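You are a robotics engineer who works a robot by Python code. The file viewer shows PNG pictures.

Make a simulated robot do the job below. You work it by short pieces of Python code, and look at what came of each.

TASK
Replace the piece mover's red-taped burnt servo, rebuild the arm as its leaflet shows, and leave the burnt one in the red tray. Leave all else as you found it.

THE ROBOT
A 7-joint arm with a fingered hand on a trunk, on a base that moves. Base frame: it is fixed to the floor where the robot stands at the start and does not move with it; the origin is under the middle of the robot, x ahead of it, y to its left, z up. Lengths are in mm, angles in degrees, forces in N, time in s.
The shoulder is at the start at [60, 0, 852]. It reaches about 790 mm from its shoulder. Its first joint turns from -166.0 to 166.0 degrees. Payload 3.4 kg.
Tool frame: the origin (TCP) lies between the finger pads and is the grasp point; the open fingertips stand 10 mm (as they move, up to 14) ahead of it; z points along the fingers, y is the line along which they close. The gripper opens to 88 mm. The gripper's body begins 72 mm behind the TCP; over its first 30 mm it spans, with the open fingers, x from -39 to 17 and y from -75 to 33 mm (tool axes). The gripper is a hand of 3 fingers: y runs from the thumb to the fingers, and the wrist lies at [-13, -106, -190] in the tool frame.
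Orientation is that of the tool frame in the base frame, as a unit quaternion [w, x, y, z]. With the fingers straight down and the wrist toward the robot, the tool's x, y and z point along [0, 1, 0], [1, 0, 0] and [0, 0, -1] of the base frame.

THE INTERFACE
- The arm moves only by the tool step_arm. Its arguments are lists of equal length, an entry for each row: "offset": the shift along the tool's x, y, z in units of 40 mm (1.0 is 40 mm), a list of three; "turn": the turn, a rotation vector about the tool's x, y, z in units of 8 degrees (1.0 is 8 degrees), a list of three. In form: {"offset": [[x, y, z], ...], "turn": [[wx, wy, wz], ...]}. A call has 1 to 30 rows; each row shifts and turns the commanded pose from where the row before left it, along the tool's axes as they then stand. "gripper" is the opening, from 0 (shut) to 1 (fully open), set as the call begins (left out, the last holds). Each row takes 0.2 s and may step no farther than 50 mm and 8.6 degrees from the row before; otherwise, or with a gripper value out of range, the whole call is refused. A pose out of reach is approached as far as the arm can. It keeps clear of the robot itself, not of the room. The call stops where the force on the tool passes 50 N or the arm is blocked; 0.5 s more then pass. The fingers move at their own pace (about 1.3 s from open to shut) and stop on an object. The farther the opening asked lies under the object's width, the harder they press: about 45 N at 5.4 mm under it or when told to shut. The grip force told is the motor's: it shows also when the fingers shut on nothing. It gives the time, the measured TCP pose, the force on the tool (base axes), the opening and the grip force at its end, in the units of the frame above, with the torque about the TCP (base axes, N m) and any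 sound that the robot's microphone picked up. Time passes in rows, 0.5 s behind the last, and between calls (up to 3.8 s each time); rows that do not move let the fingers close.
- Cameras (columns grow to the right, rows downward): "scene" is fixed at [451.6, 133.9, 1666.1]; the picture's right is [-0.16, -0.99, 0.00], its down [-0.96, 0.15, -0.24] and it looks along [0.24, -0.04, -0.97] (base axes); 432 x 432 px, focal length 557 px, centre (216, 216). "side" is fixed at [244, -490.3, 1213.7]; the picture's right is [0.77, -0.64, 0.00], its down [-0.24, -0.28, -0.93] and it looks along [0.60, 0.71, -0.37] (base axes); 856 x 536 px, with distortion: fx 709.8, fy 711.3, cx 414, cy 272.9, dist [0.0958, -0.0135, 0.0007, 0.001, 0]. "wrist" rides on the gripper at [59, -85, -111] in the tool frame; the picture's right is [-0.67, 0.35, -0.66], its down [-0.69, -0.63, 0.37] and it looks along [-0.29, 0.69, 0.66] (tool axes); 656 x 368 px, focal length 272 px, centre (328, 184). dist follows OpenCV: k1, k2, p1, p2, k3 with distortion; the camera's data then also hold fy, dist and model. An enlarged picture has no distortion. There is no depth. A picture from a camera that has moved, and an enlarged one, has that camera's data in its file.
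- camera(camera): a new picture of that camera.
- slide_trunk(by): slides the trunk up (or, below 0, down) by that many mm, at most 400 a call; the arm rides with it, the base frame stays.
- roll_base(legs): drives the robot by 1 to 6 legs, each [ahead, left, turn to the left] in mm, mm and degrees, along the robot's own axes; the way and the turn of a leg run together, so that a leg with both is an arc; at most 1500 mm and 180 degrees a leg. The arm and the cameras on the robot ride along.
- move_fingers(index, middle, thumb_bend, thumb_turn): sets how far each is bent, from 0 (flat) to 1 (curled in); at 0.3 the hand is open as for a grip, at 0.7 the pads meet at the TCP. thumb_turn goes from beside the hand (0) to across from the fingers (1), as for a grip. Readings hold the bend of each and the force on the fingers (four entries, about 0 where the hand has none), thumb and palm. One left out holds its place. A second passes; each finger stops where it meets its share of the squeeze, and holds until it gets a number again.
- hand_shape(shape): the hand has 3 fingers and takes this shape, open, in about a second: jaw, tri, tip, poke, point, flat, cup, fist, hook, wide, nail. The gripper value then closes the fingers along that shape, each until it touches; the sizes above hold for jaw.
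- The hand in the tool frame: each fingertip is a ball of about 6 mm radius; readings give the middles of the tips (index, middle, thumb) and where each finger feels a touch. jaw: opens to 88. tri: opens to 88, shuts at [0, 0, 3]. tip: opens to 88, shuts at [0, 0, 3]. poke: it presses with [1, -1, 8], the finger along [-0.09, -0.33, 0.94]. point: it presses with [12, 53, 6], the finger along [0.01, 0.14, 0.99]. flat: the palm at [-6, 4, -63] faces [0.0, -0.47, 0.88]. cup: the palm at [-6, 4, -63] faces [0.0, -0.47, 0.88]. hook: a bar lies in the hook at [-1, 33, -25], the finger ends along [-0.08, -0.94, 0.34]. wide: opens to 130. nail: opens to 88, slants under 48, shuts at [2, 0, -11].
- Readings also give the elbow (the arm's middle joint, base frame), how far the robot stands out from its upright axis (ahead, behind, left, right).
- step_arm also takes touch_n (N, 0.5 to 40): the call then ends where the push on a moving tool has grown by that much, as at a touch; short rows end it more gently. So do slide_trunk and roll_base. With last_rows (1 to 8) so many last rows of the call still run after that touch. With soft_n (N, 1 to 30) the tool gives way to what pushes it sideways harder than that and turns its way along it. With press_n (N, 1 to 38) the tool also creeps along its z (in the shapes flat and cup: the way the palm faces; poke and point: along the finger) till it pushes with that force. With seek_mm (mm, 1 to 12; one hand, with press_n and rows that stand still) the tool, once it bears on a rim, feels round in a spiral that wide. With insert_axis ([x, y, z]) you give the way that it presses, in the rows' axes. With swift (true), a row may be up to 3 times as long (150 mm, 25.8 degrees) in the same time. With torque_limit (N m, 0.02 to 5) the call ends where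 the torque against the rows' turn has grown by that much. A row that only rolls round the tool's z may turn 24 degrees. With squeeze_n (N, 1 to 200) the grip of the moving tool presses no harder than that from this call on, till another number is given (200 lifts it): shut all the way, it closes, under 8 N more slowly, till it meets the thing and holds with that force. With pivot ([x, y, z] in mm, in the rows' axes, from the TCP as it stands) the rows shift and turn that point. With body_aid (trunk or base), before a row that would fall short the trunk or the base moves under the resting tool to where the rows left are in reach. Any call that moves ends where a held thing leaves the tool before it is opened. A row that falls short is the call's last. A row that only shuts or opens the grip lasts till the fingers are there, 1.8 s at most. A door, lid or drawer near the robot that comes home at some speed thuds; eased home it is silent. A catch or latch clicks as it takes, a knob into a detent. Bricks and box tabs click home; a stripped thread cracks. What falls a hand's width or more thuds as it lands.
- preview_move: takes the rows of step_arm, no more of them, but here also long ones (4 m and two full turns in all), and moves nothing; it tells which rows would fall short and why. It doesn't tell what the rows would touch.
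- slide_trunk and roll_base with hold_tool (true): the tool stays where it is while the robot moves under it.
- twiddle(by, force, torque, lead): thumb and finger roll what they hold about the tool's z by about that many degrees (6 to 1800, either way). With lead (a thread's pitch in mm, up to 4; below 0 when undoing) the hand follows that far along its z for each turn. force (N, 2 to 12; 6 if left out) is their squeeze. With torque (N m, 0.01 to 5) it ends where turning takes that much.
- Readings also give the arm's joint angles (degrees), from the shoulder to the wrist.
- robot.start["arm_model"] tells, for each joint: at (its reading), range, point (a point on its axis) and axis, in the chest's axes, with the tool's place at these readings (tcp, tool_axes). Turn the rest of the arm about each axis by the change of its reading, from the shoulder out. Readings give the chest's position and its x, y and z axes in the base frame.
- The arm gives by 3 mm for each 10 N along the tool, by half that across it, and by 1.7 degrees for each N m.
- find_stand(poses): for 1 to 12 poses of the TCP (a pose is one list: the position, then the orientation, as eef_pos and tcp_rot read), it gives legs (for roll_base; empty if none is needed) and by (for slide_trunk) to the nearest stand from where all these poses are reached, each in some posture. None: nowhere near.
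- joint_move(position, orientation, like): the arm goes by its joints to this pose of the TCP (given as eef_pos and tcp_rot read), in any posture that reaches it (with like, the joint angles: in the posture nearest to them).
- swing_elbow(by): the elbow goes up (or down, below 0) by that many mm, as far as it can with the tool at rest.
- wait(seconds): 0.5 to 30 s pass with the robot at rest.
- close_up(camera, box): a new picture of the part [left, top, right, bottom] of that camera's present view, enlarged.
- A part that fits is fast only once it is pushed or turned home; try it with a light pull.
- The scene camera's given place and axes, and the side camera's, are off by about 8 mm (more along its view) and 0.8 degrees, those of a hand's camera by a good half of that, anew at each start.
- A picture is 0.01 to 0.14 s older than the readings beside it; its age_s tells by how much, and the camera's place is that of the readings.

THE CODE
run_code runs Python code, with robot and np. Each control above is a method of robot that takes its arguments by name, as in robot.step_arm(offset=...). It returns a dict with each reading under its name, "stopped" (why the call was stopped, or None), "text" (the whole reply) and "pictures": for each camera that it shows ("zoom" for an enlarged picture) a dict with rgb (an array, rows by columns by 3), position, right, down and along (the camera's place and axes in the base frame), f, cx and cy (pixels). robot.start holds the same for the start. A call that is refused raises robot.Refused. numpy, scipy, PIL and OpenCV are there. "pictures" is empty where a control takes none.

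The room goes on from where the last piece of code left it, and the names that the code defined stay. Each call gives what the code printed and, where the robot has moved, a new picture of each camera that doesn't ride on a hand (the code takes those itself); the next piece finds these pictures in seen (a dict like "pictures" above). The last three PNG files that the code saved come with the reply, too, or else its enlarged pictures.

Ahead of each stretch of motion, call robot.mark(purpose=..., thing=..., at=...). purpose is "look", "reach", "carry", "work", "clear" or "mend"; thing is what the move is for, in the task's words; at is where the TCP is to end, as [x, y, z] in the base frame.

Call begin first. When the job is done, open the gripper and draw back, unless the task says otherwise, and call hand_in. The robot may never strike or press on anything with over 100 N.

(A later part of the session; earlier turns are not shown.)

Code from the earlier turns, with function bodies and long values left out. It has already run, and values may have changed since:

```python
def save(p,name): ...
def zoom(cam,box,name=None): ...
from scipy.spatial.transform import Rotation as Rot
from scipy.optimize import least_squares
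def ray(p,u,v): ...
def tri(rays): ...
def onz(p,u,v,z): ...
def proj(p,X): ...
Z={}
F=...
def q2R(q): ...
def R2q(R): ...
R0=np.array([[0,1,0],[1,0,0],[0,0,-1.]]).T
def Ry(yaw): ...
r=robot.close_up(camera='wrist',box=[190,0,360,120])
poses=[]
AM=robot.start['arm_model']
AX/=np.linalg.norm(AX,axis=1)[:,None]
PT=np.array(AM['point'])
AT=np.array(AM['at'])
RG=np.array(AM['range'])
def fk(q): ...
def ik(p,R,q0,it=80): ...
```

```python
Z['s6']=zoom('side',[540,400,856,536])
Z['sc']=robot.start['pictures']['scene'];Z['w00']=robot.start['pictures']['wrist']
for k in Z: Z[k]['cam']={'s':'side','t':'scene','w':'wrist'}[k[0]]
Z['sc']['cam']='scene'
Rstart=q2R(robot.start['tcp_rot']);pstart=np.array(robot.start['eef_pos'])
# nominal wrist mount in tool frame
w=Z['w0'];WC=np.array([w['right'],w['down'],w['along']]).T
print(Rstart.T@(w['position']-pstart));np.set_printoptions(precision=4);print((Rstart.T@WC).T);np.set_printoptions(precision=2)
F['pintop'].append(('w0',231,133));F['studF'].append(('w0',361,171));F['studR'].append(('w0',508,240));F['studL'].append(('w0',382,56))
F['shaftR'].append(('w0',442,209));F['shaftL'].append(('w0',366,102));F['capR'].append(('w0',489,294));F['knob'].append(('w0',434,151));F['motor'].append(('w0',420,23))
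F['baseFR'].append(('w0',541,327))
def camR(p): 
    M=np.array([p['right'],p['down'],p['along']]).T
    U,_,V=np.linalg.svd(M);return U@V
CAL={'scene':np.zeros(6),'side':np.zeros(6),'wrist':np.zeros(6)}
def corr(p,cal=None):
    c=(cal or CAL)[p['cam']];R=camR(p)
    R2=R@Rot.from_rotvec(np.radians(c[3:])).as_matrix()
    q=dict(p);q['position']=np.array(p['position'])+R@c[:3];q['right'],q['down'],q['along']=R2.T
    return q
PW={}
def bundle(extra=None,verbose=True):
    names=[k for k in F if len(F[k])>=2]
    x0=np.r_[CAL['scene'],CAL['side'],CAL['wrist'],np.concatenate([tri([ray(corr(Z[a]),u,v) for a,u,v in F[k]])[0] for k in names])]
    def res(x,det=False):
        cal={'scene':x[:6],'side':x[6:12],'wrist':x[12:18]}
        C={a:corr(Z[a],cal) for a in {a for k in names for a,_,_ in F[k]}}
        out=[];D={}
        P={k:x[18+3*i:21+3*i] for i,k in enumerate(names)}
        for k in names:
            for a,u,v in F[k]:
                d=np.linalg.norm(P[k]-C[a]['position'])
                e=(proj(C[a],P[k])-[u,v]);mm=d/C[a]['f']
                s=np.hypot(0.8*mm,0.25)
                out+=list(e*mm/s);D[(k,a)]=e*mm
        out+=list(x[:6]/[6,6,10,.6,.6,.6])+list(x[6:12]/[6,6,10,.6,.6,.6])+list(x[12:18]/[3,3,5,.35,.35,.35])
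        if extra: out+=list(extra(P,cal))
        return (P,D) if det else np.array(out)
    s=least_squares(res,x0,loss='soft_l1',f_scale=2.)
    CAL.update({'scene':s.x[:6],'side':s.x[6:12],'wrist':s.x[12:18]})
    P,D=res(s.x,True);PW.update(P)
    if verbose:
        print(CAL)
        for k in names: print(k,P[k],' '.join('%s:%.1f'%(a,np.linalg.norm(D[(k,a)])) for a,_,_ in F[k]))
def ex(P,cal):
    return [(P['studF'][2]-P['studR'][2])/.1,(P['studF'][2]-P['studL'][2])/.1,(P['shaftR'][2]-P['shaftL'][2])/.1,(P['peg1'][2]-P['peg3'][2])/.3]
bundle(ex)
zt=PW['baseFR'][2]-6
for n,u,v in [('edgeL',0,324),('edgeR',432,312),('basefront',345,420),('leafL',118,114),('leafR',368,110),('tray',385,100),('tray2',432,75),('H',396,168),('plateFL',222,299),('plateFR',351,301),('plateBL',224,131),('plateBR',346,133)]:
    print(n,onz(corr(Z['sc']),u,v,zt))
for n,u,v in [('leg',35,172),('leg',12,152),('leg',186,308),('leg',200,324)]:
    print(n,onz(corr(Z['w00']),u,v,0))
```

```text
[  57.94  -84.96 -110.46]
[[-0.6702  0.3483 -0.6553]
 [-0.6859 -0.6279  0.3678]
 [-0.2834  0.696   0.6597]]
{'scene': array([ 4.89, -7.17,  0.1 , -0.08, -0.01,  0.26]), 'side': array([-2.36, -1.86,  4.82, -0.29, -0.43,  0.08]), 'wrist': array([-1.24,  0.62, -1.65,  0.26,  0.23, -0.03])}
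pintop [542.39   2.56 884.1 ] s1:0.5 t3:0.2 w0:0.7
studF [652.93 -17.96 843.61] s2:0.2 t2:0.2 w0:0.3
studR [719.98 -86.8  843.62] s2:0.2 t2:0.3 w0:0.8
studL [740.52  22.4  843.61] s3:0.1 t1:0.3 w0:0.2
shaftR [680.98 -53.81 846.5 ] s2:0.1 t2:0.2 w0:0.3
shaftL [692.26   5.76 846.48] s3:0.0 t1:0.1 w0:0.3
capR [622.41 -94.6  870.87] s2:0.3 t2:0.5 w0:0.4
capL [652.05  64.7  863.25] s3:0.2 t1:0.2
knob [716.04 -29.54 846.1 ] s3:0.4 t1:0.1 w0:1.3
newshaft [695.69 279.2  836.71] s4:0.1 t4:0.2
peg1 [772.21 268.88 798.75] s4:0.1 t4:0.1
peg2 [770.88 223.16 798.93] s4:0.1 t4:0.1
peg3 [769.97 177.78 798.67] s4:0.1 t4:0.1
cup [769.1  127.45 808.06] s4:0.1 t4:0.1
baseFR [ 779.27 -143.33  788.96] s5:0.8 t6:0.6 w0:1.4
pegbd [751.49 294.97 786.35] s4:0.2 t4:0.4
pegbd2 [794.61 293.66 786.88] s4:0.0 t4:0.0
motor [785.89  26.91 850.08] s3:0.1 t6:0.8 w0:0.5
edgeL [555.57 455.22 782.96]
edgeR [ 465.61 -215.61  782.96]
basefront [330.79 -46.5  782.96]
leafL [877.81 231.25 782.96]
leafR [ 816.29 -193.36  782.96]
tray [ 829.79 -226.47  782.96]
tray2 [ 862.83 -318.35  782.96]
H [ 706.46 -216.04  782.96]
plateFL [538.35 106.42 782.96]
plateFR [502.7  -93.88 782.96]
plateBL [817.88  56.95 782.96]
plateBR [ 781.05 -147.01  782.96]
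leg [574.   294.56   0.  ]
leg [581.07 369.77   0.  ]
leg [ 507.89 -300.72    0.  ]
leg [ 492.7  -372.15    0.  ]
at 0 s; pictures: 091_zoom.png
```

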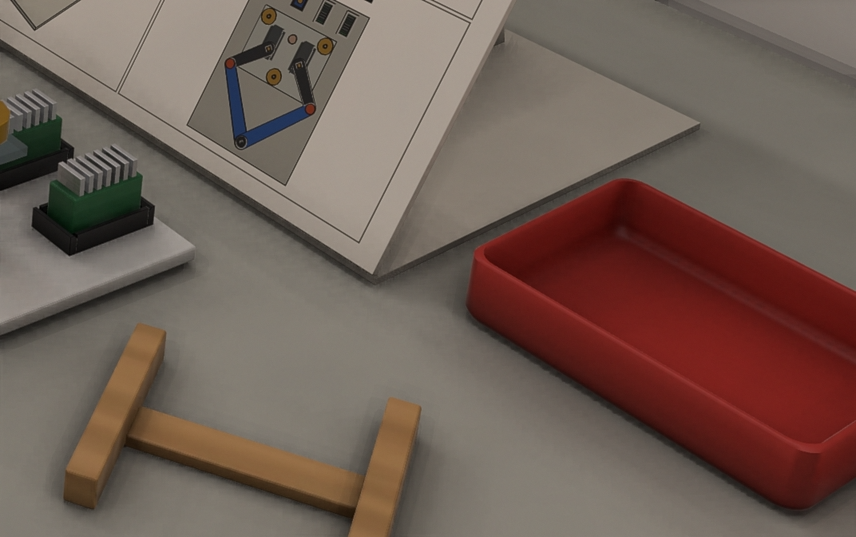

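```python
PL={'pin':([542,3,870],0),'pin40':([542,3,870],30),'cup':([769,127,820],0),'capR':([622,-95,865],0),'linkR':([582,-46,855],40),'linkL':([597,34,847],-60),
'crankR':([652,-74,840],-55),'crankL':([672,35,840],35),'nutL':([740,22,838],-55),'nutL2':([740,22,838],35),'nutR':([720,-87,838],-10),'peg1':([772,269,795],0),'H':([706,-216,810],-10),
'servo+':([690,-55,815],79),'servo-':([690,-55,815],-101),'spare+':([685,279,810],91),'spare-':([685,279,810],-89),'tray-':([850,-270,830],-40),'tray+':([850,-270,830],10),'tray++':([850,-270,830],60),'parkL':([580,200,790],-60),'parkR':([540,-200,790],40)}
for bx,by,tz in [(230,20,100),(250,30,100),(260,40,50),(260,40,150)]:
    print('stand',bx,by,tz)
    ch=np.array([bx,by,850+tz])
    for k,(p,y) in PL.items():
        wc=np.array(p)+Ry(y)@np.array([-13,-106,-190])-ch-np.array([60,0,0])
        q,e=ik(np.array(p)-ch,Ry(y),AT,200)
        print('  %-8s d=%3.0f err %.0f'%(k,np.linalg.norm(wc),e),np.round(q))
```

```text
stand 230 20 100
  pin      d=185 err 129 [ 12. -46.   1. 145.  14.  32. -21.]
  pin40    d=216 err 57 [ -2. -33. -24. 145.  25.  38. -68.]
  cup      d=389 err 0 [ -9.  21.   7. 109. -38.  17.  47.]
  capR     d=280 err 0 [  3. -11. -25. 136.  32.  24. -55.]
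  linkR    d=279 err 0 [ -7. -10. -39. 137.  41.  46. -99.]
  linkL    d=276 err 0 [ 60. -31.  74. 137.  -8.  42.  80.]
  crankR   d=302 err 0 [ 58.   0.  56. 131. -54.  37.  94.]
  crankL   d=318 err 0 [-11.   4. -21. 128.  55.  33. -88.]
  nutL     d=395 err 0 [ 24.  24.  42. 108. -64.  58. 107.]
  nutL2    d=385 err 0 [ -3.  17. -15. 110.  55.  38. -86.]
  nutR     d=348 err 0 [ 10.  10.  -8. 120.  24.  14. -28.]
  peg1     d=445 err 0 [ -9.  38.  31.  93. -69.  38.  80.]
  H        d=389 err 0 [ 19.  23. -20. 109.  61.  26. -76.]
  servo+   d=436 err 0 [   3.   33.  -27.   96.   51.   76. -130.]
  servo-   d=412 err 0 [ 35.  35.  49. 103. -60.  82. 138.]
  spare+   d=440 err 0 [ -25.   32.   -6.   94.   50.   52. -102.]
  spare-   d=529 err 0 [111. -62. 129.  60.  12.  92. 117.]
  tray-    d=529 err 0 [ 13.  52. -24.  60.  15.  35.   8.]
  tray+    d=564 err 0 [ 27.  64. -22.  38.  53.  60. -62.]
  tray++   d=651 err 60 [  32.   72.  -23.   24.   59.   89. -102.]
  parkL    d=350 err 0 [ 67. -49. 105. 119.  13.  54.  92.]
  parkR    d=348 err 0 [  13.   27.  -52.  120.   62.   71. -140.]
stand 250 30 100
  pin      d=172 err 161 [ 15. -56.  -2. 145.  13.  38. -24.]
  pin40    d=205 err 79 [  2. -39. -25. 145.  21.  42. -68.]
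  cup      d=368 err 0 [ -6.  17.   8. 115. -40.  16.  49.]
  capR     d=269 err 0 [  4. -14. -28. 139.  31.  25. -57.]
  linkR    d=269 err 0 [  -6.  -14.  -41.  139.   37.   47. -100.]
  linkL    d=255 err 0 [ 54. -36.  67. 142.  -3.  41.  74.]
  crankR   d=283 err 0 [ 66.  -7.  59. 136. -45.  30.  85.]
  crankL   d=301 err 0 [-12.   0. -25. 132.  54.  34. -90.]
  nutL     d=374 err 0 [ 31.  21.  47. 113. -64.  57. 108.]
  nutL2    d=368 err 0 [ -4.  14. -18. 115.  56.  38. -89.]
  nutR     d=332 err 0 [ 11.   7. -10. 124.  30.  14. -37.]
  peg1     d=423 err 0 [ -4.  35.  35.  99. -73.  38.  85.]
  H        d=379 err 0 [ 19.  22. -23. 112.  64.  28. -81.]
  servo+   d=422 err 0 [   3.   30.  -29.  100.   51.   77. -133.]
  servo-   d=392 err 0 [ 41.  32.  53. 108. -60.  81. 139.]
  spare+   d=418 err 0 [ -26.   27.   -7.  101.   52.   51. -105.]
  spare-   d=508 err 0 [105. -59. 125.  70.  13.  88. 117.]
  tray-    d=516 err 0 [ 14.  48. -25.  67.  17.  32.   4.]
  tray+    d=553 err 0 [ 27.  59. -23.  46.  55.  59. -68.]
  tray++   d=642 err 50 [  34.   71.  -23.   26.   59.   89. -104.]
  parkL    d=329 err 0 [ 61. -50. 101. 125.  15.  54.  91.]
  parkR    d=347 err 0 [  14.   28.  -54.  120.   61.   74. -143.]
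stand 260 40 50
  pin      d=204 err 78 [ 16. -55.  -4. 145.  11.  46. -25.]
  pin40    d=234 err 18 [  5. -43. -22. 145.  18.  53. -63.]
  cup      d=368 err 0 [  8.   9.  21. 115. -29.  23.  36.]
  capR     d=290 err 0 [ 10. -20. -23. 134.  21.  35. -48.]
  linkR    d=289 err 0 [ -1. -21. -36. 134.  28.  56. -89.]
  linkL    d=265 err 0 [ 46. -40.  53. 140.  -2.  49.  66.]
  crankR   d=293 err 0 [ 51. -16.  40. 133. -27.  35.  64.]
  crankL   d=312 err 0 [ -8.  -8. -22. 129.  40.  40. -77.]
  nutL     d=376 err 0 [ 34.  11.  48. 113. -53.  56.  96.]
  nutL2    d=375 err 0 [ -4.   7. -19. 113.  46.  44. -80.]
  nutR     d=342 err 0 [ 11.  -0. -11. 122.  19.  23. -28.]
  peg1     d=417 err 0 [  2.  28.  41. 101. -64.  40.  76.]
  H        d=388 err 0 [ 17.  16. -28. 110.  52.  34. -70.]
  servo+   d=428 err 0 [   3.   24.  -32.   98.   47.   82. -129.]
  servo-   d=392 err 0 [ 46.  23.  56. 108. -54.  82. 130.]
  spare+   d=415 err 0 [-26.  20.  -8. 102.  47.  56. -99.]
  spare-   d=501 err 0 [101. -53. 121.  73.  11.  92. 114.]
  tray-    d=521 err 0 [ 16.  44. -24.  64.  15.  38.   3.]
  tray+    d=560 err 0 [ 29.  57. -25.  41.  53.  65. -64.]
  tray++   d=648 err 58 [  35.   69.  -29.   21.   65.   97. -101.]
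  parkL    d=324 err 0 [ 52. -49.  87. 126.  14.  61.  86.]
  parkR    d=359 err 0 [  11.   21.  -60.  117.   54.   78. -136.]
stand 260 40 150
  pin      d=140 err 286 [ 22. -82.  -1. 145.  16.  51. -29.]
  pin40    d=180 err 142 [  1. -38. -34. 145.  21.  36. -78.]
  cup      d=351 err 0 [-29.  23. -18. 119. -29.   3.  43.]
  capR     d=252 err 0 [-11.  -8. -47. 143.  55.  20. -86.]
  linkR    d=254 err 0 [ -12.   -4.  -52.  142.   51.   46. -119.]
  linkL    d=230 err 26 [ 64. -37.  80. 145.   1.  30.  76.]
  crankR   d=265 err 0 [112. -14. 102. 140. -50.  18.  95.]
  crankL   d=285 err 0 [ -13.    8.  -30.  135.   72.   33. -112.]
  nutL     d=355 err 0 [ 34.  28.  49. 118. -76.  55. 118.]
  nutL2    d=353 err 0 [  -3.   20.  -19.  119.   69.   36. -105.]
  nutR     d=319 err 0 [ 21.  13.  -2. 127.  68.   8. -78.]
  peg1     d=408 err 0 [ -6.  39.  31. 104. -85.  34.  98.]
  H        d=375 err 0 [  23.   29.  -21.  113.   81.   27. -100.]
  servo+   d=415 err 0 [   5.   36.  -29.  102.   54.   73. -141.]
  servo-   d=378 err 0 [ 43.  39.  52. 112. -68.  78. 146.]
  spare+   d=403 err 0 [ -27.   32.   -9.  106.   60.   47. -115.]
  spare-   d=491 err 0 [103. -62. 127.  77.  15.  81. 118.]
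  tray-    d=508 err 0 [ 14.  52. -26.  70.  25.  25.  -3.]
  tray+    d=548 err 0 [ 28.  62. -23.  50.  59.  55. -75.]
  tray++   d=637 err 48 [ 39.  86. -24.   5.  61.  92. -99.]
  parkL    d=314 err 0 [ 63. -54. 108. 128.  22.  46.  91.]
  parkR    d=351 err 0 [  20.   38.  -50.  119.   69.   74. -152.]
at 0 s; pictures: none, as the robot has not moved
```

```python
LAST=dict(robot.start);LOG=[]
def upd(r,show=True):
    global LAST
    LAST=r;LOG.append({k:v for k,v in r.items() if k!='pictures'})
    if show:
        R=q2R(r['tcp_rot']);yaw=np.degrees(np.arctan2(R[1,1],R[0,1]))
        print('t=%.1f'%r['clock'],'p',np.array(r['eef_pos']),'yaw %.2f'%yaw,'zax',np.degrees(R[:2,2]),'F',r['contact_force'],'T',r['torque'],'w',r['gripper_width'],'ff',r['finger_force'],'stop:',r['stopped'])
    return r
def P(): return np.array(LAST['eef_pos'],float)
def RR(): return q2R(LAST['tcp_rot'])
def YAW(): R=RR();return np.degrees(np.arctan2(R[1,1],R[0,1]))
def wz(name,box=None,file=None):
    p=robot.camera(camera='wrist')['pictures']['wrist'] if box is None else robot.close_up(camera='wrist',box=[int(round(b)) for b in box])['pictures']['zoom']
    p['cam']='wrist';p['tcp']=P();p['R']=RR();p['tips']=np.array(LAST['fingertips']);Z[name]=p
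    if file: save(p,file)
    return p
def fz(cam,name,box,file=None):
    p=robot.close_up(camera=cam,box=[int(round(b)) for b in box])['pictures']['zoom'];p['cam']=cam;Z[name]=p
    if file: save(p,file)
    return p
robot.mark(purpose='reach',thing='joint pin of the piece mover',at=[542,3,872])
r=upd(robot.roll_base(legs=[[205,10,0]]));print(r['text'])
p=wz('w1',None,'a.png')
print(p['R'].T@(p['position']-p['tcp']))
```

```text
t=1.7 p [ 584.5 -122.4  956.6] yaw 0.00 zax [ 0.   -0.16] F [-0.6, 0.0, 0.4] T [-0.01, 0.01, -0.02] w 87.8 ff 0.0 stop: None
clock: 1.7
eef_pos: [584.5, -122.4, 956.6]
tcp_rot: [0.001, 0.707, 0.707, -0.001]
contact_force: [-0.6, 0.0, 0.4]
torque: [-0.01, 0.01, -0.02]
gripper_width: 87.8
finger_force: 0.0
shape: jaw
bend: [0.3, 0.3, 0.3, 0.97]
finger forces: [0.1, 0.1, 0.0, 0.1, 0.1, 0.0]
fingertips: [[5.0, 48.8, 2.0], [-9.3, 50.6, 2.6], [-0.3, -50.1, 2.0]]
joint angles: [13.3, -19.6, -15.6, 108.3, 14.2, 58.5, -33.5]
elbow: [208.2, 16.3, 1107.3]
trunk travel left (down, up): [-325.0, 265.0]
robot x, y, heading: [202.5, 13.4, 0.1]
stands out: [444.0, 252.0, 245.0, 245.0]
chest position: [203.2, 10.9, 851.2]
chest axes: [[1.0, 0.0, 0.0011], [0.0, 1.0, -0.0003], [-0.0011, 0.0003, 1.0]]
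[  60.19  -86.3  -109.47]
at 2 s; pictures: scene, side, a.png
```

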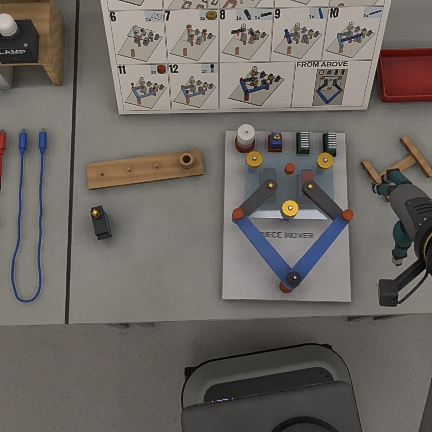

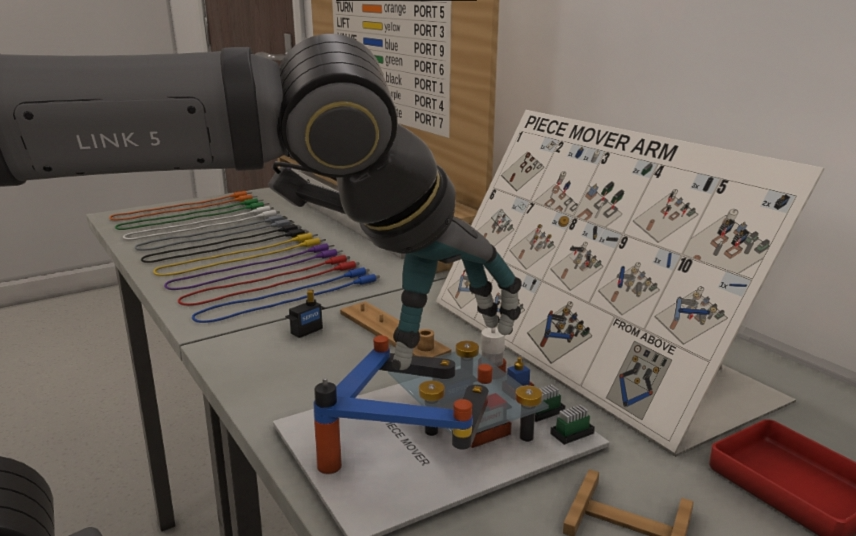

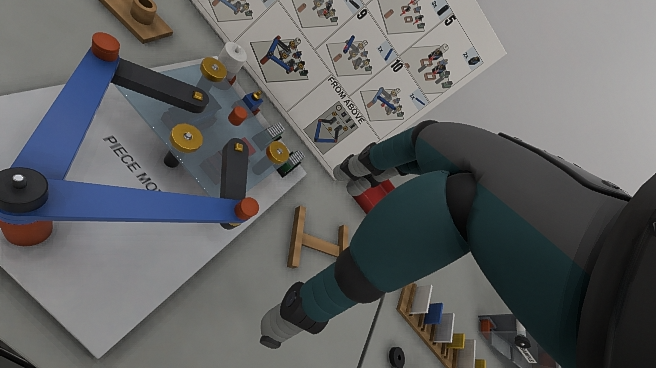

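```python
np.set_printoptions(precision=4)
for k in ('w0','w1'): print({a:b for a,b in Z[k].items() if a not in('rgb','tips')})
np.set_printoptions(precision=2)
wz('w1a',[150,40,310,130],'a.png');wz('w1b',[150,115,330,235],'b.png');wz('w1c',[0,20,200,250],'c.png')
print(Z['w1a']['position'],Z['w1b']['position'])
```

```text
{'position': array([ 295.8,  -73.9, 1066.9]), 'right': array([ 0.3492, -0.6693,  0.6558]), 'down': array([-0.6284, -0.6864, -0.3659]), 'along': array([ 0.6951, -0.2843, -0.6603]), 'f': 835.5, 'cx': 490.5, 'cy': 564.3, 'age_s': 0.071, 'cam': 'wrist'}
{'position': array([ 498.2,  -61.9, 1065.9]), 'right': array([ 0.3473, -0.6697,  0.6564]), 'down': array([-0.6288, -0.6857, -0.3669]), 'along': array([ 0.6957, -0.2853, -0.6593]), 'f': 272.5, 'cx': 328.0, 'cy': 184.0, 'age_s': 0.083, 'cam': 'wrist', 'tcp': array([ 584.5, -122.4,  956.6]), 'R': array([[ 0.    ,  1.    ,  0.    ],
       [ 1.    ,  0.    , -0.0028],
       [-0.0028,  0.    , -1.    ]])}
[ 498.2  -61.9 1065.9] [ 498.2  -61.9 1065.9]
at 2 s; pictures: a.png, b.png, c.png
```

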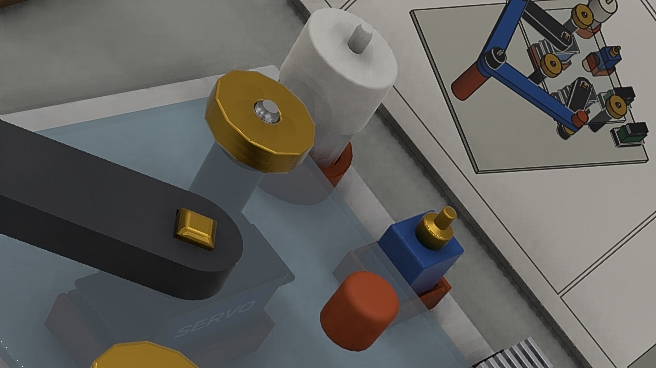

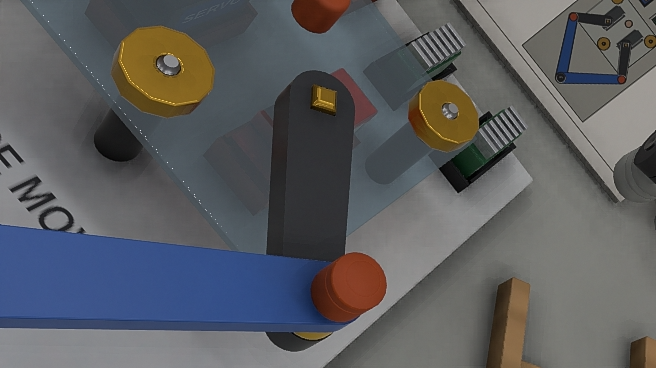

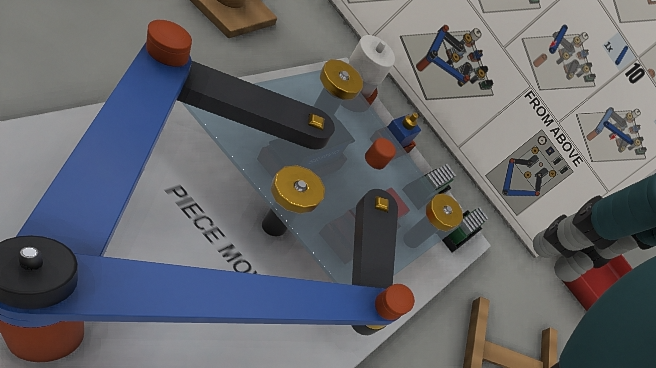

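```python
F['studL'].append(('w1a',267.5,107));F['shaftL'].append(('w1a',197,226));F['motor'].append(('w1a',365,31))
F['studF'].append(('w1b',170.5,62));F['shaftR'].append(('w1b',325,97));F['studR'].append(('w1b',452.5,109.5));F['capR'].append(('w1b',358,281))
F['pintop'].append(('w1c',29.5,253));F['capL'].append(('w1c',170,36))
F.pop('baseFR');F.pop('knob')
bundle(ex)
CMD={'p':np.array([583.4,-121.2,956.0]),'R':Ry(0)}
def slerp(Ra,Rb,t): return Ra@Rot.from_rotvec(Rot.from_matrix(Ra.T@Rb).as_rotvec()*t).as_matrix()
def rows_from(poses):
    p,R=CMD['p'].copy(),CMD['R'].copy();off=[];tr=[]
    for pn,Rn in poses:
        off.append([float(a) for a in R.T@(pn-p)/40]);tr.append([float(a) for a in np.degrees(Rot.from_matrix(R.T@Rn).as_rotvec())/8]);p,R=pn,Rn
    return off,tr
def path(wps,vmax=32,wmax=7.5,blend=25,v0=7,v1=4,acc=10):
    """wps: list of (pos, yaw or None). Corners rounded, speed eased. Yaw is spread over the legs that ask for it."""
    y0=np.degrees(np.arctan2(CMD['R'][1,1],CMD['R'][0,1]))
    pts=[np.r_[CMD['p'],y0]]
    for p,y in wps: pts.append(np.r_[p,pts[-1][3] if y is None else y])
    pts=np.array(pts,float);S=np.array([1,1,1,vmax/wmax]);pts=pts*S
    dense=[pts[0]]
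    for i in range(1,len(pts)-1):
        a,b,c=pts[i-1],pts[i],pts[i+1];la,lc=np.linalg.norm(b-a),np.linalg.norm(c-b)
        da=min(blend,la*(0.7 if i==1 else .5));dc=min(blend,lc*(0.7 if i==len(pts)-2 else .5))
        A=b+(a-b)*da/la;C=b+(c-b)*dc/lc
        for t in np.linspace(0,1,12): dense.append((1-t)**2*A+2*t*(1-t)*b+t*t*C)
    dense.append(pts[-1]);dense=np.array(dense)
    dl=np.diff(dense,axis=0);ds=np.maximum(np.linalg.norm(dl[:,:3],axis=1),np.abs(dl[:,3]))
    s=np.r_[0,np.cumsum(ds)];L=s[-1]
    n=1
    while True:
        v=np.array([min(vmax,v0+acc*i,v1+acc*0.7*(n-1-i)) for i in range(n)],float)
        if v.sum()>=L:break
        n+=1
    ss=np.cumsum(v)*L/v.sum()
    out=np.array([np.interp(ss,s,dense[:,j]) for j in range(4)]).T/S
    return [(o[:3],Ry(o[3])) for o in out]
def run(poses,show=True,**kw):
    r=None
    while poses:
        part,poses=poses[:30],poses[30:]
        off,tr=rows_from(part)
        r=upd(robot.step_arm(offset=off,turn=tr,**kw),show)
        if r['stopped']:
            print('STOPPED',r['stopped']);CMD['lost']=True;return r
        CMD['p'],CMD['R']=part[-1][0].copy(),part[-1][1].copy()
    return r
def go(wps,vmax=32,blend=25,v0=7,v1=4,**kw): return run(path(wps,vmax=vmax,blend=blend,v0=v0,v1=v1),**kw)
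def prev(wps,**k):
    off,tr=rows_from(path(wps,**k)[:30]);print(robot.preview_move(offset=off,turn=tr)['text'])
prev([([542,3,905],30),([542,3,870],30)])
r=go([([542,3,912],30)],gripper=0.45);print(r['text'])
p=wz('w2',None,'a.png');print(p['R'].T@(p['position']-p['tcp']),CMD['R'].T@(p['position']-CMD['p']))
```

```text
{'scene': array([ 4.64, -2.86, 11.46, -0.21,  0.32, -0.01]), 'side': array([-3.19, -4.06, 10.85, -0.49, -0.72,  0.3 ]), 'wrist': array([-0.11,  0.6 , -1.72,  0.22,  0.05, -0.12])}
pintop [537.12   0.98 888.04] s1:0.4 t3:0.2 w0:0.4 w1c:0.2
studF [645.73 -18.95 847.57] s2:0.3 t2:0.2 w0:0.3 w1b:0.3
studR [711.59 -86.58 847.56] s2:0.2 t2:0.3 w0:0.9 w1b:0.3
studL [731.22  20.82 847.55] s3:0.2 t1:0.3 w0:0.0 w1a:0.2
shaftR [673.23 -54.13 850.38] s2:0.1 t2:0.2 w0:0.4 w1b:0.1
shaftL [683.94   4.31 850.36] s3:0.1 t1:0.2 w0:0.1 w1a:0.2
capR [616.17 -94.3  874.52] s2:0.2 t2:0.5 w0:0.5 w1b:0.2
capL [644.39  61.9  867.08] s3:0.2 t1:0.4 w1c:0.7
newshaft [685.84 271.91 841.57] s4:0.1 t4:0.1
peg1 [760.68 261.98 803.8 ] s4:0.2 t4:0.2
peg2 [759.61 217.25 803.95] s4:0.1 t4:0.1
peg3 [758.93 172.81 803.68] s4:0.2 t4:0.2
cup [758.5  123.66 812.63] s4:0.1 t4:0.2
pegbd [740.06 287.25 792.01] s4:0.2 t4:0.4
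pegbd2 [782.33 286.13 792.25] s4:0.0 t4:0.1
motor [775.56  25.08 853.49] s3:0.2 t6:0.9 w0:0.9 w1a:0.4
every row is in reach
fingertips at the last pose, as now bent (base frame): [[584.0, 31.0, 868.0], [592.0, 19.0, 867.0], [501.0, -23.0, 869.0]]
t=4.6 p [544.7   2.1 912.3] yaw 30.00 zax [-0.02 -0.26] F [0.6, -0.9, -0.5] T [0.0, 0.0, 0.0] w 40.0 ff 0.1 stop: None
clock: 4.6
eef_pos: [544.7, 2.1, 912.3]
tcp_rot: [0.001, 0.5, 0.866, -0.002]
contact_force: [0.6, -0.9, -0.5]
torque: [0.0, 0.0, 0.0]
gripper_width: 40.0
finger_force: 0.1
shape: jaw
bend: [0.52, 0.52, 0.51, 1.0]
finger forces: [0.0, 0.0, 0.0, 0.1, 0.0, 0.0]
fingertips: [[4.5, 24.7, 3.0], [-8.8, 25.9, 3.0], [0.2, -27.4, 2.2]]
joint angles: [1.2, -31.9, -12.7, 125.4, 20.6, 59.6, -50.2]
elbow: [155.8, 4.7, 1092.9]
joints allow a turn about the tool's z of: [0.0, -110.0]
trunk travel left (down, up): [-325.0, 265.0]
robot x, y, heading: [202.3, 13.4, 0.1]
stands out: [396.0, 252.0, 245.0, 245.0]
chest position: [203.2, 11.0, 851.2]
chest axes: [[1.0, 0.0, 0.0008], [0.0, 1.0, -0.0004], [-0.0008, 0.0004, 1.0]]
[  58.14  -85.29 -110.91] [  56.42  -83.13 -111.2 ]
at 5 s; pictures: scene, side, a.png
```

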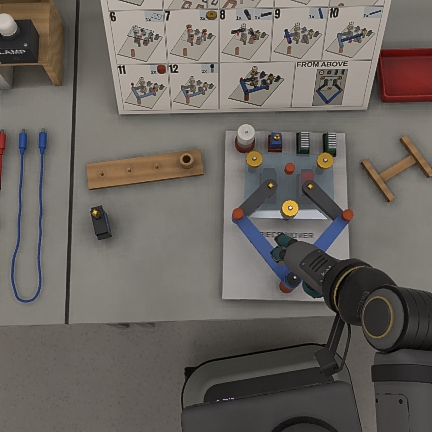

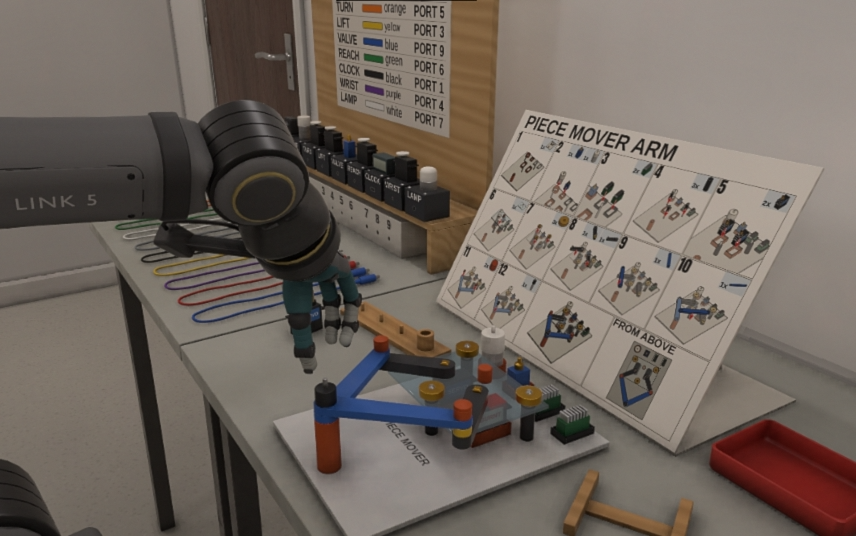

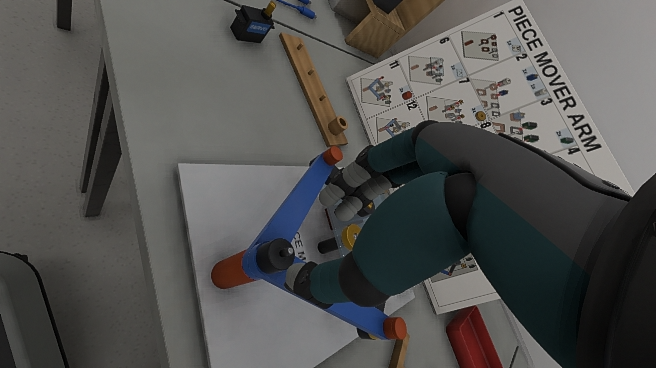

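```python
wz('w2a',[230,205,340,300],'a.png');wz('w2b',[225,0,365,170],'b.png');fz('side','s7',[270,300,390,420],'c.png')
```

```text
at 5 s; pictures: a.png, b.png, c.png
```

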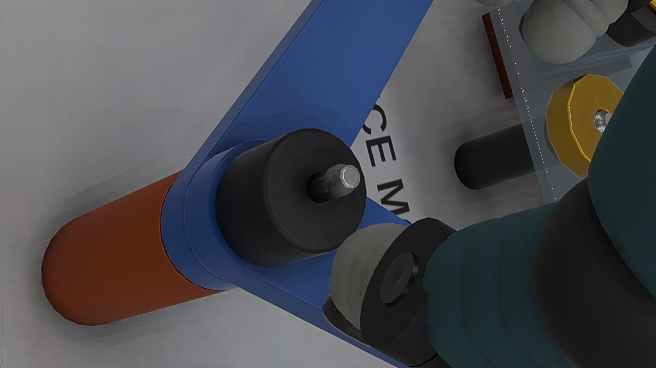

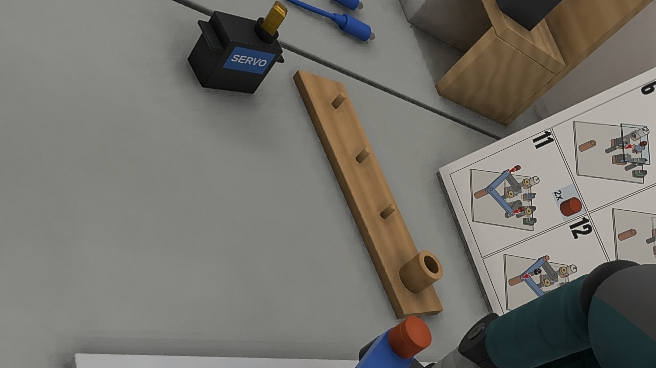

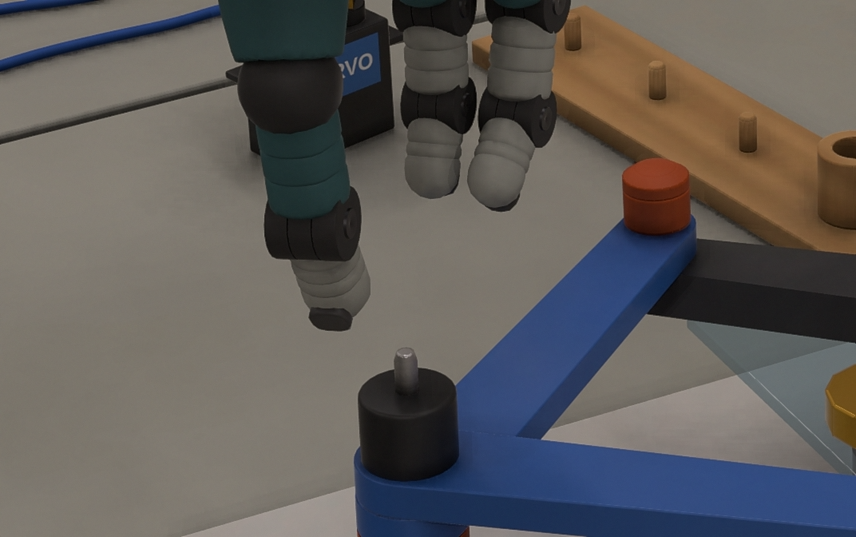

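```python
F['pintop'].append(('w2a',349.5,177));F['newshaft'].append(('w2b',282,7));F['peg1'].append(('w2b',343,97));F['peg2'].append(('w2b',367,152));F['peg3'].append(('w2b',392,208));F['cup'].append(('w2b',431,264));F['capL'].append(('w2b',418,333));F['pegbd'].append(('w2b',299,70))
# groups of views taken at one rest pose
Z['w0']['tcp']=Z['w0b']['tcp']=Z['w00']['tcp']=pstart;Z['w0']['R']=Z['w0b']['R']=Z['w00']['R']=Rstart
def gid(p): return tuple(np.round(p['position'],1))
MOUNT_P=np.array([59,-85,-111.])
Ms=[Z[k]['R'].T@camR(Z[k]) for k in ('w0','w1','w2')]
MOUNT_R=Rot.from_matrix(Ms).mean().as_matrix()
print([np.degrees(Rot.from_matrix(MOUNT_R.T@m).as_rotvec()) for m in Ms])
GP={}   # group -> 6 corrections of the tool pose (world shift, world rotvec deg)
def toolpose(p,g=None):
    # mean of the camera-derived and the read TCP pose, plus the group's correction
    Rc=camR(p)@MOUNT_R.T;pc=np.array(p['position'])-Rc@MOUNT_P
    pm=(pc+p['tcp'])/2
    if g is None: g=GP.get(gid(p),np.zeros(6))
    return pm+g[:3],Rot.from_rotvec(np.radians(g[3:])).as_matrix()@Rc
def corr(p,cal=None,g=None,pose=None):
    c=(cal or CAL)[p['cam']]
    if p['cam']=='wrist':
        t,Rt=toolpose(p,g) if pose is None else pose
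        R=Rt@MOUNT_R;pos=t+Rt@MOUNT_P
    else: R=camR(p);pos=np.array(p['position'])
    R2=R@Rot.from_rotvec(np.radians(c[3:])).as_matrix()
    q=dict(p);q['position']=pos+R@c[:3];q['right'],q['down'],q['along']=R2.T
    return q
TOOLPTS=[]  # (picture, u, v, wrist picture of that pose, point in tool frame, sigma mm)
tp=Z['w2']['tips']
TOOLPTS+=[('s7',432,171,'w2',tp[0],.6),('s7',494,182,'w2',tp[1],.6)]
def bundle(extra=None,verbose=True):
    names=[k for k in F if len(F[k])>=2]
    pics={a for k in names for a,_,_ in F[k]}|{t[0] for t in TOOLPTS}|{t[3] for t in TOOLPTS}
    groups=sorted({gid(Z[a]) for a in pics if Z[a]['cam']=='wrist'})
    n0=18+6*len(groups)
    x0=np.r_[CAL['scene'],CAL['side'],CAL['wrist'],np.concatenate([GP.get(g,np.zeros(6)) for g in groups]),np.concatenate([PW[k] if k in PW else tri([ray(corr(Z[a]),u,v) for a,u,v in F[k]])[0] for k in names])]
    def res(x,det=False):
        cal={'scene':x[:6],'side':x[6:12],'wrist':x[12:18]}
        G={g:x[18+6*i:24+6*i] for i,g in enumerate(groups)}
        C={a:corr(Z[a],cal,G.get(gid(Z[a]))) for a in pics}
        out=[];D={}
        Pp={k:x[n0+3*i:n0+3+3*i] for i,k in enumerate(names)}
        for k in names:
            for a,u,v in F[k]:
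                d=np.linalg.norm(Pp[k]-C[a]['position'])
                e=(proj(C[a],Pp[k])-[u,v]);mm=d/C[a]['f']
                s=np.hypot(0.8*mm,0.15)
                out+=list(e*mm/s);D[(k,a)]=e*mm
        for j,(a,u,v,wp,pt,sg) in enumerate(TOOLPTS):
            t,Rt=toolpose(Z[wp],G[gid(Z[wp])]);X=t+Rt@pt
            mm=np.linalg.norm(X-C[a]['position'])/C[a]['f'];e=(proj(C[a],X)-[u,v])*mm;out+=list(e/sg);D[j]=e
        out+=list(x[:6]/[6,6,10,.6,.6,.6])+list(x[6:12]/[6,6,10,.6,.6,.6])+list(x[12:18]/[3,3,5,.35,.35,.35])
        for g in groups: out+=list(G[g]/[.7,.7,.5,.1,.1,.1])
        if extra: out+=list(extra(Pp,cal))
        return (Pp,D,G) if det else np.array(out)
    s=least_squares(res,x0,loss='soft_l1',f_scale=2.)
    CAL.update({'scene':s.x[:6],'side':s.x[6:12],'wrist':s.x[12:18]})
    Pp,D,G=res(s.x,True);PW.update(Pp);GP.update(G)
    if verbose:
        print(CAL,'cost',s.cost)
        for g in groups: print(np.array(g),G[g])
        for k in names: print(k,Pp[k],' '.join('%s:%.1f'%(a,np.linalg.norm(D[(k,a)])) for a,_,_ in F[k]))
        print([D[j] for j in range(len(TOOLPTS))])
bundle(ex)
print(np.linalg.norm(PW['shaftL']-PW['shaftR']),np.linalg.norm(PW['studL']-PW['studR']),np.linalg.norm(PW['peg1']-PW['peg3']),toolpose(Z['w2'])[0])
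```

```text
[array([ 0.04, -0.02,  0.01]), array([ 0.02, -0.04,  0.11]), array([-0.06,  0.06, -0.12])]
{'scene': array([ 4.23, -6.07,  9.5 ,  0.06,  0.28,  0.34]), 'side': array([-1.07, -0.3 ,  8.58, -0.35, -0.33,  0.31]), 'wrist': array([-1.22,  0.35,  4.16,  0.21,  0.29,  0.12])} cost 30.129280617905852
[ 295.8  -73.9 1066.9] [-0.24 -0.03 -0.14 -0.1  -0.   -0.01]
[ 441.8   10.3 1023.2] [-0.35  0.06  0.02 -0.    0.02  0.08]
[ 498.2  -61.9 1065.9] [ 0.52 -0.01  0.14  0.08 -0.05 -0.08]
pintop [543.82   0.27 882.86] s1:0.2 t3:0.2 w0:0.4 w1c:0.2 w2a:0.1
studF [653.58 -20.45 842.54] s2:0.2 t2:0.2 w0:0.4 w1b:0.2
studR [719.9  -89.14 842.54] s2:0.2 t2:0.3 w0:0.8 w1b:0.4
studL [740.51  19.32 842.53] s3:0.2 t1:0.3 w0:0.1 w1a:0.3
shaftR [681.28 -56.17 845.32] s2:0.1 t2:0.2 w0:0.5 w1b:0.1
shaftL [692.51   2.86 845.3 ] s3:0.1 t1:0.1 w0:0.2 w1a:0.2
capR [623.24 -96.42 869.56] s2:0.2 t2:0.5 w0:0.3 w1b:0.1
capL [652.73  61.24 862.26] s3:0.2 t1:0.4 w1c:0.7 w2b:0.2
newshaft [696.08 273.46 836.65] s4:0.1 t4:0.1 w2b:0.6
peg1 [771.97 262.89 798.43] s4:0.3 t4:0.1 w2b:1.0
peg2 [770.57 217.7  798.56] s4:0.1 t4:0.2 w2b:0.8
peg3 [769.63 172.83 798.3 ] s4:0.1 t4:0.2 w2b:0.2
cup [768.86 123.2  807.54] s4:0.2 t4:0.2 w2b:0.8
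pegbd [751.37 288.57 786.76] s4:0.1 t4:0.5 w2b:1.0
pegbd2 [794.09 287.32 786.93] s4:0.0 t4:0.0
motor [785.45  23.39 848.7 ] s3:0.1 t6:0.9 w0:0.8 w1a:0.3
[array([0.15, 0.47]), array([-0.02, -0.36])]
60.094702834410796 110.39954301102485 90.08580872781204 [544.48   1.6  912.32]
at 5 s; pictures: none, as the robot has not moved
```

```python
def zat(a,u,v,xy,r=0):
    o,d=ray(corr(Z[a]),u,v);h=d[:2]/np.linalg.norm(d[:2])
    t=((np.array(xy[:2])-h*r)-o[:2])@h/np.linalg.norm(d[:2]);return round(float(o[2]+t*d[2]),1)
def wid(a,u1,u2,X):
    c=corr(Z[a]);return round(float(abs(u2-u1)*((np.array(X)-c['position'])@c['along'])/c['f']),1)
pn=PW['pintop']
print('head dia',wid('s1',253,361,pn),'top',zat('s1',307,87,pn),'bottom',zat('s1',309,183,pn,8),'linkR/linkL',zat('s1',305,229,pn,9),'post top',zat('s1',312,264,pn,9),'post bot',zat('s1',328,506,pn,9),'post dia',wid('s1',254,376,pn))
c=PW['capR'];print('cap dia',wid('s2',271,381,c),'top',zat('s2',326,236,c,7),'groove',zat('s2',326,253,c,7),'bottom',zat('s2',325,306,c,7),'link bot',zat('s2',322,356,c,8),'yellow bot',zat('s2',320,404,c,7.5),'crank bot',zat('s2',317,472,c,8))
c=PW['capL'];print('capL top',zat('s3',97,137,c,7),'bottom',zat('s3',99,197,c,7))
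c=PW['studF'];print('nut dia',wid('s2',62,216,c),'top',zat('s2',138,104,c),'top rim',zat('s2',138,143,c,11.5),'bot',zat('s2',138,186,c,11.5),'spacer bot',zat('s2',137,391,c,6),'stud dia',wid('s2',122,155,c))
c=PW['shaftL'];print('crank top',zat('s3',490,293,c,10),'bot',zat('s3',490,358,c,10))
c=np.array([716.5,-32,845]);k=tri([ray(corr(Z['s3']),733,285),ray(corr(Z['t1']),352,121)])[0];print('knob',k,wid('s3',689,777,k),'bot',zat('s3',731,387,k,7))
c=PW['cup'];print('cup dia',wid('s3',318,424,c),'hole',wid('s3',337,404,c),'bot',zat('s3',370,188,c,10))
c=PW['peg3'];print('peg dia',wid('s3',210,235,c),'bot',zat('s3',222,85,c,2.5))
print('table at servo', tri([ray(corr(Z['s4']),111,338),ray(corr(Z['w2b']),253,93)]))
for a,b in (('pintop','capR'),('pintop','capL'),('shaftR','capR'),('shaftL','capL'),('shaftR','shaftL'),('studR','studL')):
    d=PW[b]-PW[a];print(a,b,np.linalg.norm(d[:2]),np.degrees(np.arctan2(d[1],d[0])))
fz('scene','t7',[196,0,246,50]);fz('scene','t7',[186,55,226,95],'a.png');fz('side','s8',[520,265,570,300],'b.png');fz('side','s9',[575,225,640,265],'c.png')
```

```text
head dia 19.8 top 873.1 bottom 857.6 linkR/linkL 848.5 post top 840.8 post bot 786.3 post dia 22.3
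cap dia 16.1 top 869.0 groove 866.2 bottom 857.1 link bot 849.2 yellow bot 840.4 crank bot 828.8
capL top 861.6 bottom 849.9
nut dia 25.5 top 840.2 top rim 839.8 bot 831.6 spacer bot 787.9 stud dia 5.5
crank top 843.1 bot 830.4
knob [716.05 -32.28 845.35] 14.9 bot 829.7
cup dia 21.7 hole 13.7 bot 787.5
peg dia 5.4 bot 787.9
table at servo (array([646.7 , 213.4 , 818.74]), [11.989372412204972, 11.989372412204887])
pintop capR 125.12156272946473 -50.60377339099001
pintop capL 124.81358825295436 29.241884498950807
shaftR capR 70.63338028180144 -145.26190124280419
shaftL capL 70.64110142389819 124.27031166715201
shaftR shaftL 60.09470133135652 79.23002967652599
studR studL 110.39954254538796 79.24304471749922
at 5 s; pictures: a.png, b.png, c.png
```

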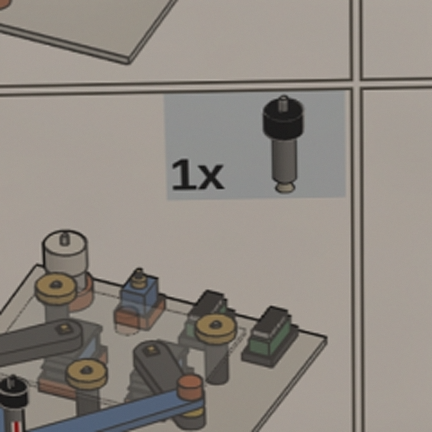

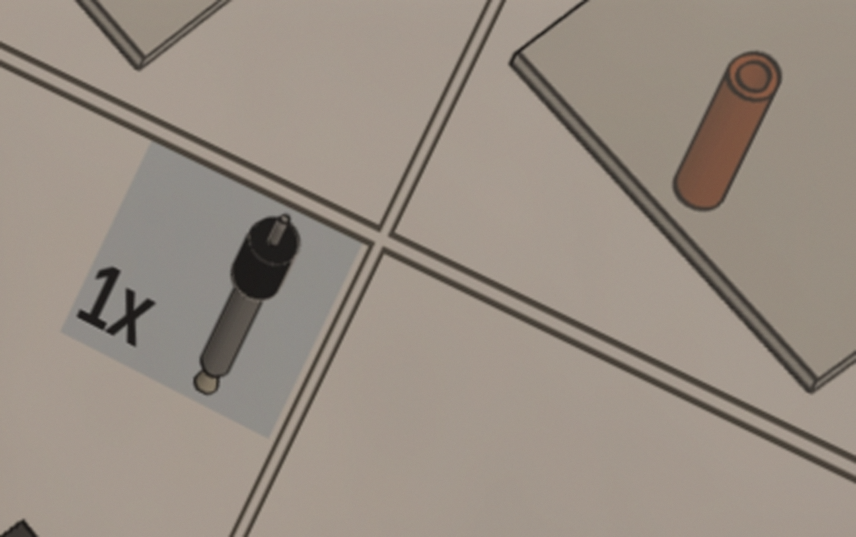

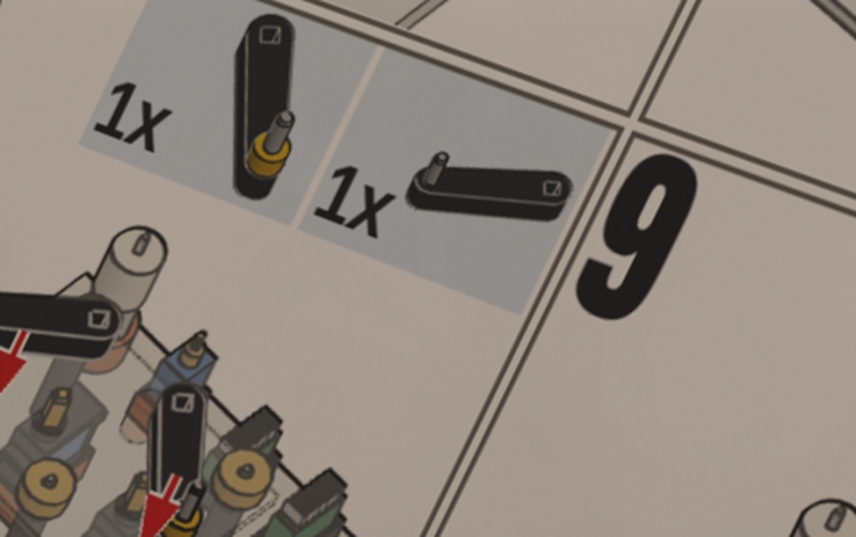

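```python
t,Rt=toolpose(Z['w2']);CMD['p']=t.copy();CMD['R']=Rt.copy()
def tcp_for(xy,z,yaw,off=(-1.5,-0.3)):
    return np.r_[np.array(xy[:2])-(Ry(yaw)@np.r_[off,0])[:2],z]
def hold(n=1,**kw):
    return upd(robot.step_arm(offset=[[0,0,0]]*n,turn=[[0,0,0]]*n,**kw))
def tips(): print('tips',LAST['fingertips'],'ff',LAST['finger forces'])
def circ3(T=None):
    T=np.array(LAST['fingertips'] if T is None else T)[:,:2]
    A=2*(T[1:]-T[0]);b=(T[1:]**2).sum(1)-(T[0]**2).sum();c=np.linalg.solve(A,b);return c,np.linalg.norm(T[0]-c)
g=tcp_for(PW['pintop'],869.5,30);print(g)
go([(g,30)],vmax=20)
p=wz('w3',None);print(toolpose(p)[0],CMD['p'])
wz('w3a',[270,170,380,260],'a.png')
r=hold(1,gripper=0.0,squeeze_n=20);print(r['text']);print(circ3())
wz('w3b',[270,170,380,260],'b.png');print(toolpose(Z['w3b'])[0])
fz('side','s10',[280,330,380,450],'c.png')
```

```text
[543.33   1.72 869.5 ]
t=6.0 p [543.5   3.  869.4] yaw 30.15 zax [0.27 0.24] F [1.1, -0.2, 0.2] T [0.03, -0.01, 0.01] w 40.0 ff 0.0 stop: None
[543.46   2.6  869.39] [543.33   1.72 869.5 ]
t=8.0 p [543.1   3.1 869.4] yaw 30.15 zax [0.11 0.2 ] F [-0.9, -1.1, 0.7] T [-0.01, 0.03, 0.02] w 10.5 ff 15.7 stop: None
clock: 8.0
eef_pos: [543.1, 3.1, 869.4]
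tcp_rot: [0.0, 0.499, 0.867, 0.002]
contact_force: [-0.9, -1.1, 0.7]
mean force: [-0.27, 0.01, 0.08]
torque: [-0.01, 0.03, 0.02]
gripper_width: 10.5
finger_force: 15.7
shape: jaw
bend: [0.68, 0.66, 0.62, 1.0]
finger forces: [8.5, 4.6, 0.0, 0.0, 12.5, 0.0]
fingertips: [[5.9, 7.0, 4.0], [-10.8, 9.9, 2.9], [0.5, -15.4, 1.4]]
touch: [[3.0, 6.6, 3.4], [-8.2, 7.6, 2.6], [-1.1, -11.3, 3.5]]
joint angles: [0.2, -31.9, -14.8, 133.2, 22.3, 52.4, -54.4]
elbow: [152.9, 1.0, 1092.6]
joints allow a turn about the tool's z of: [0.0, -130.0]
trunk travel left (down, up): [-325.0, 265.0]
robot x, y, heading: [202.3, 13.4, 0.1]
stands out: [386.0, 252.0, 245.0, 245.0]
chest position: [203.1, 11.0, 851.2]
chest axes: [[1.0, 0.0, 0.0009], [0.0, 1.0, -0.0005], [-0.0009, 0.0005, 1.0]]
(array([-4.33, -2.38]), np.float64(13.88339809395321))
[543.12   2.67 869.39]
at 8 s; pictures: scene, side, a.png, b.png, c.png
```

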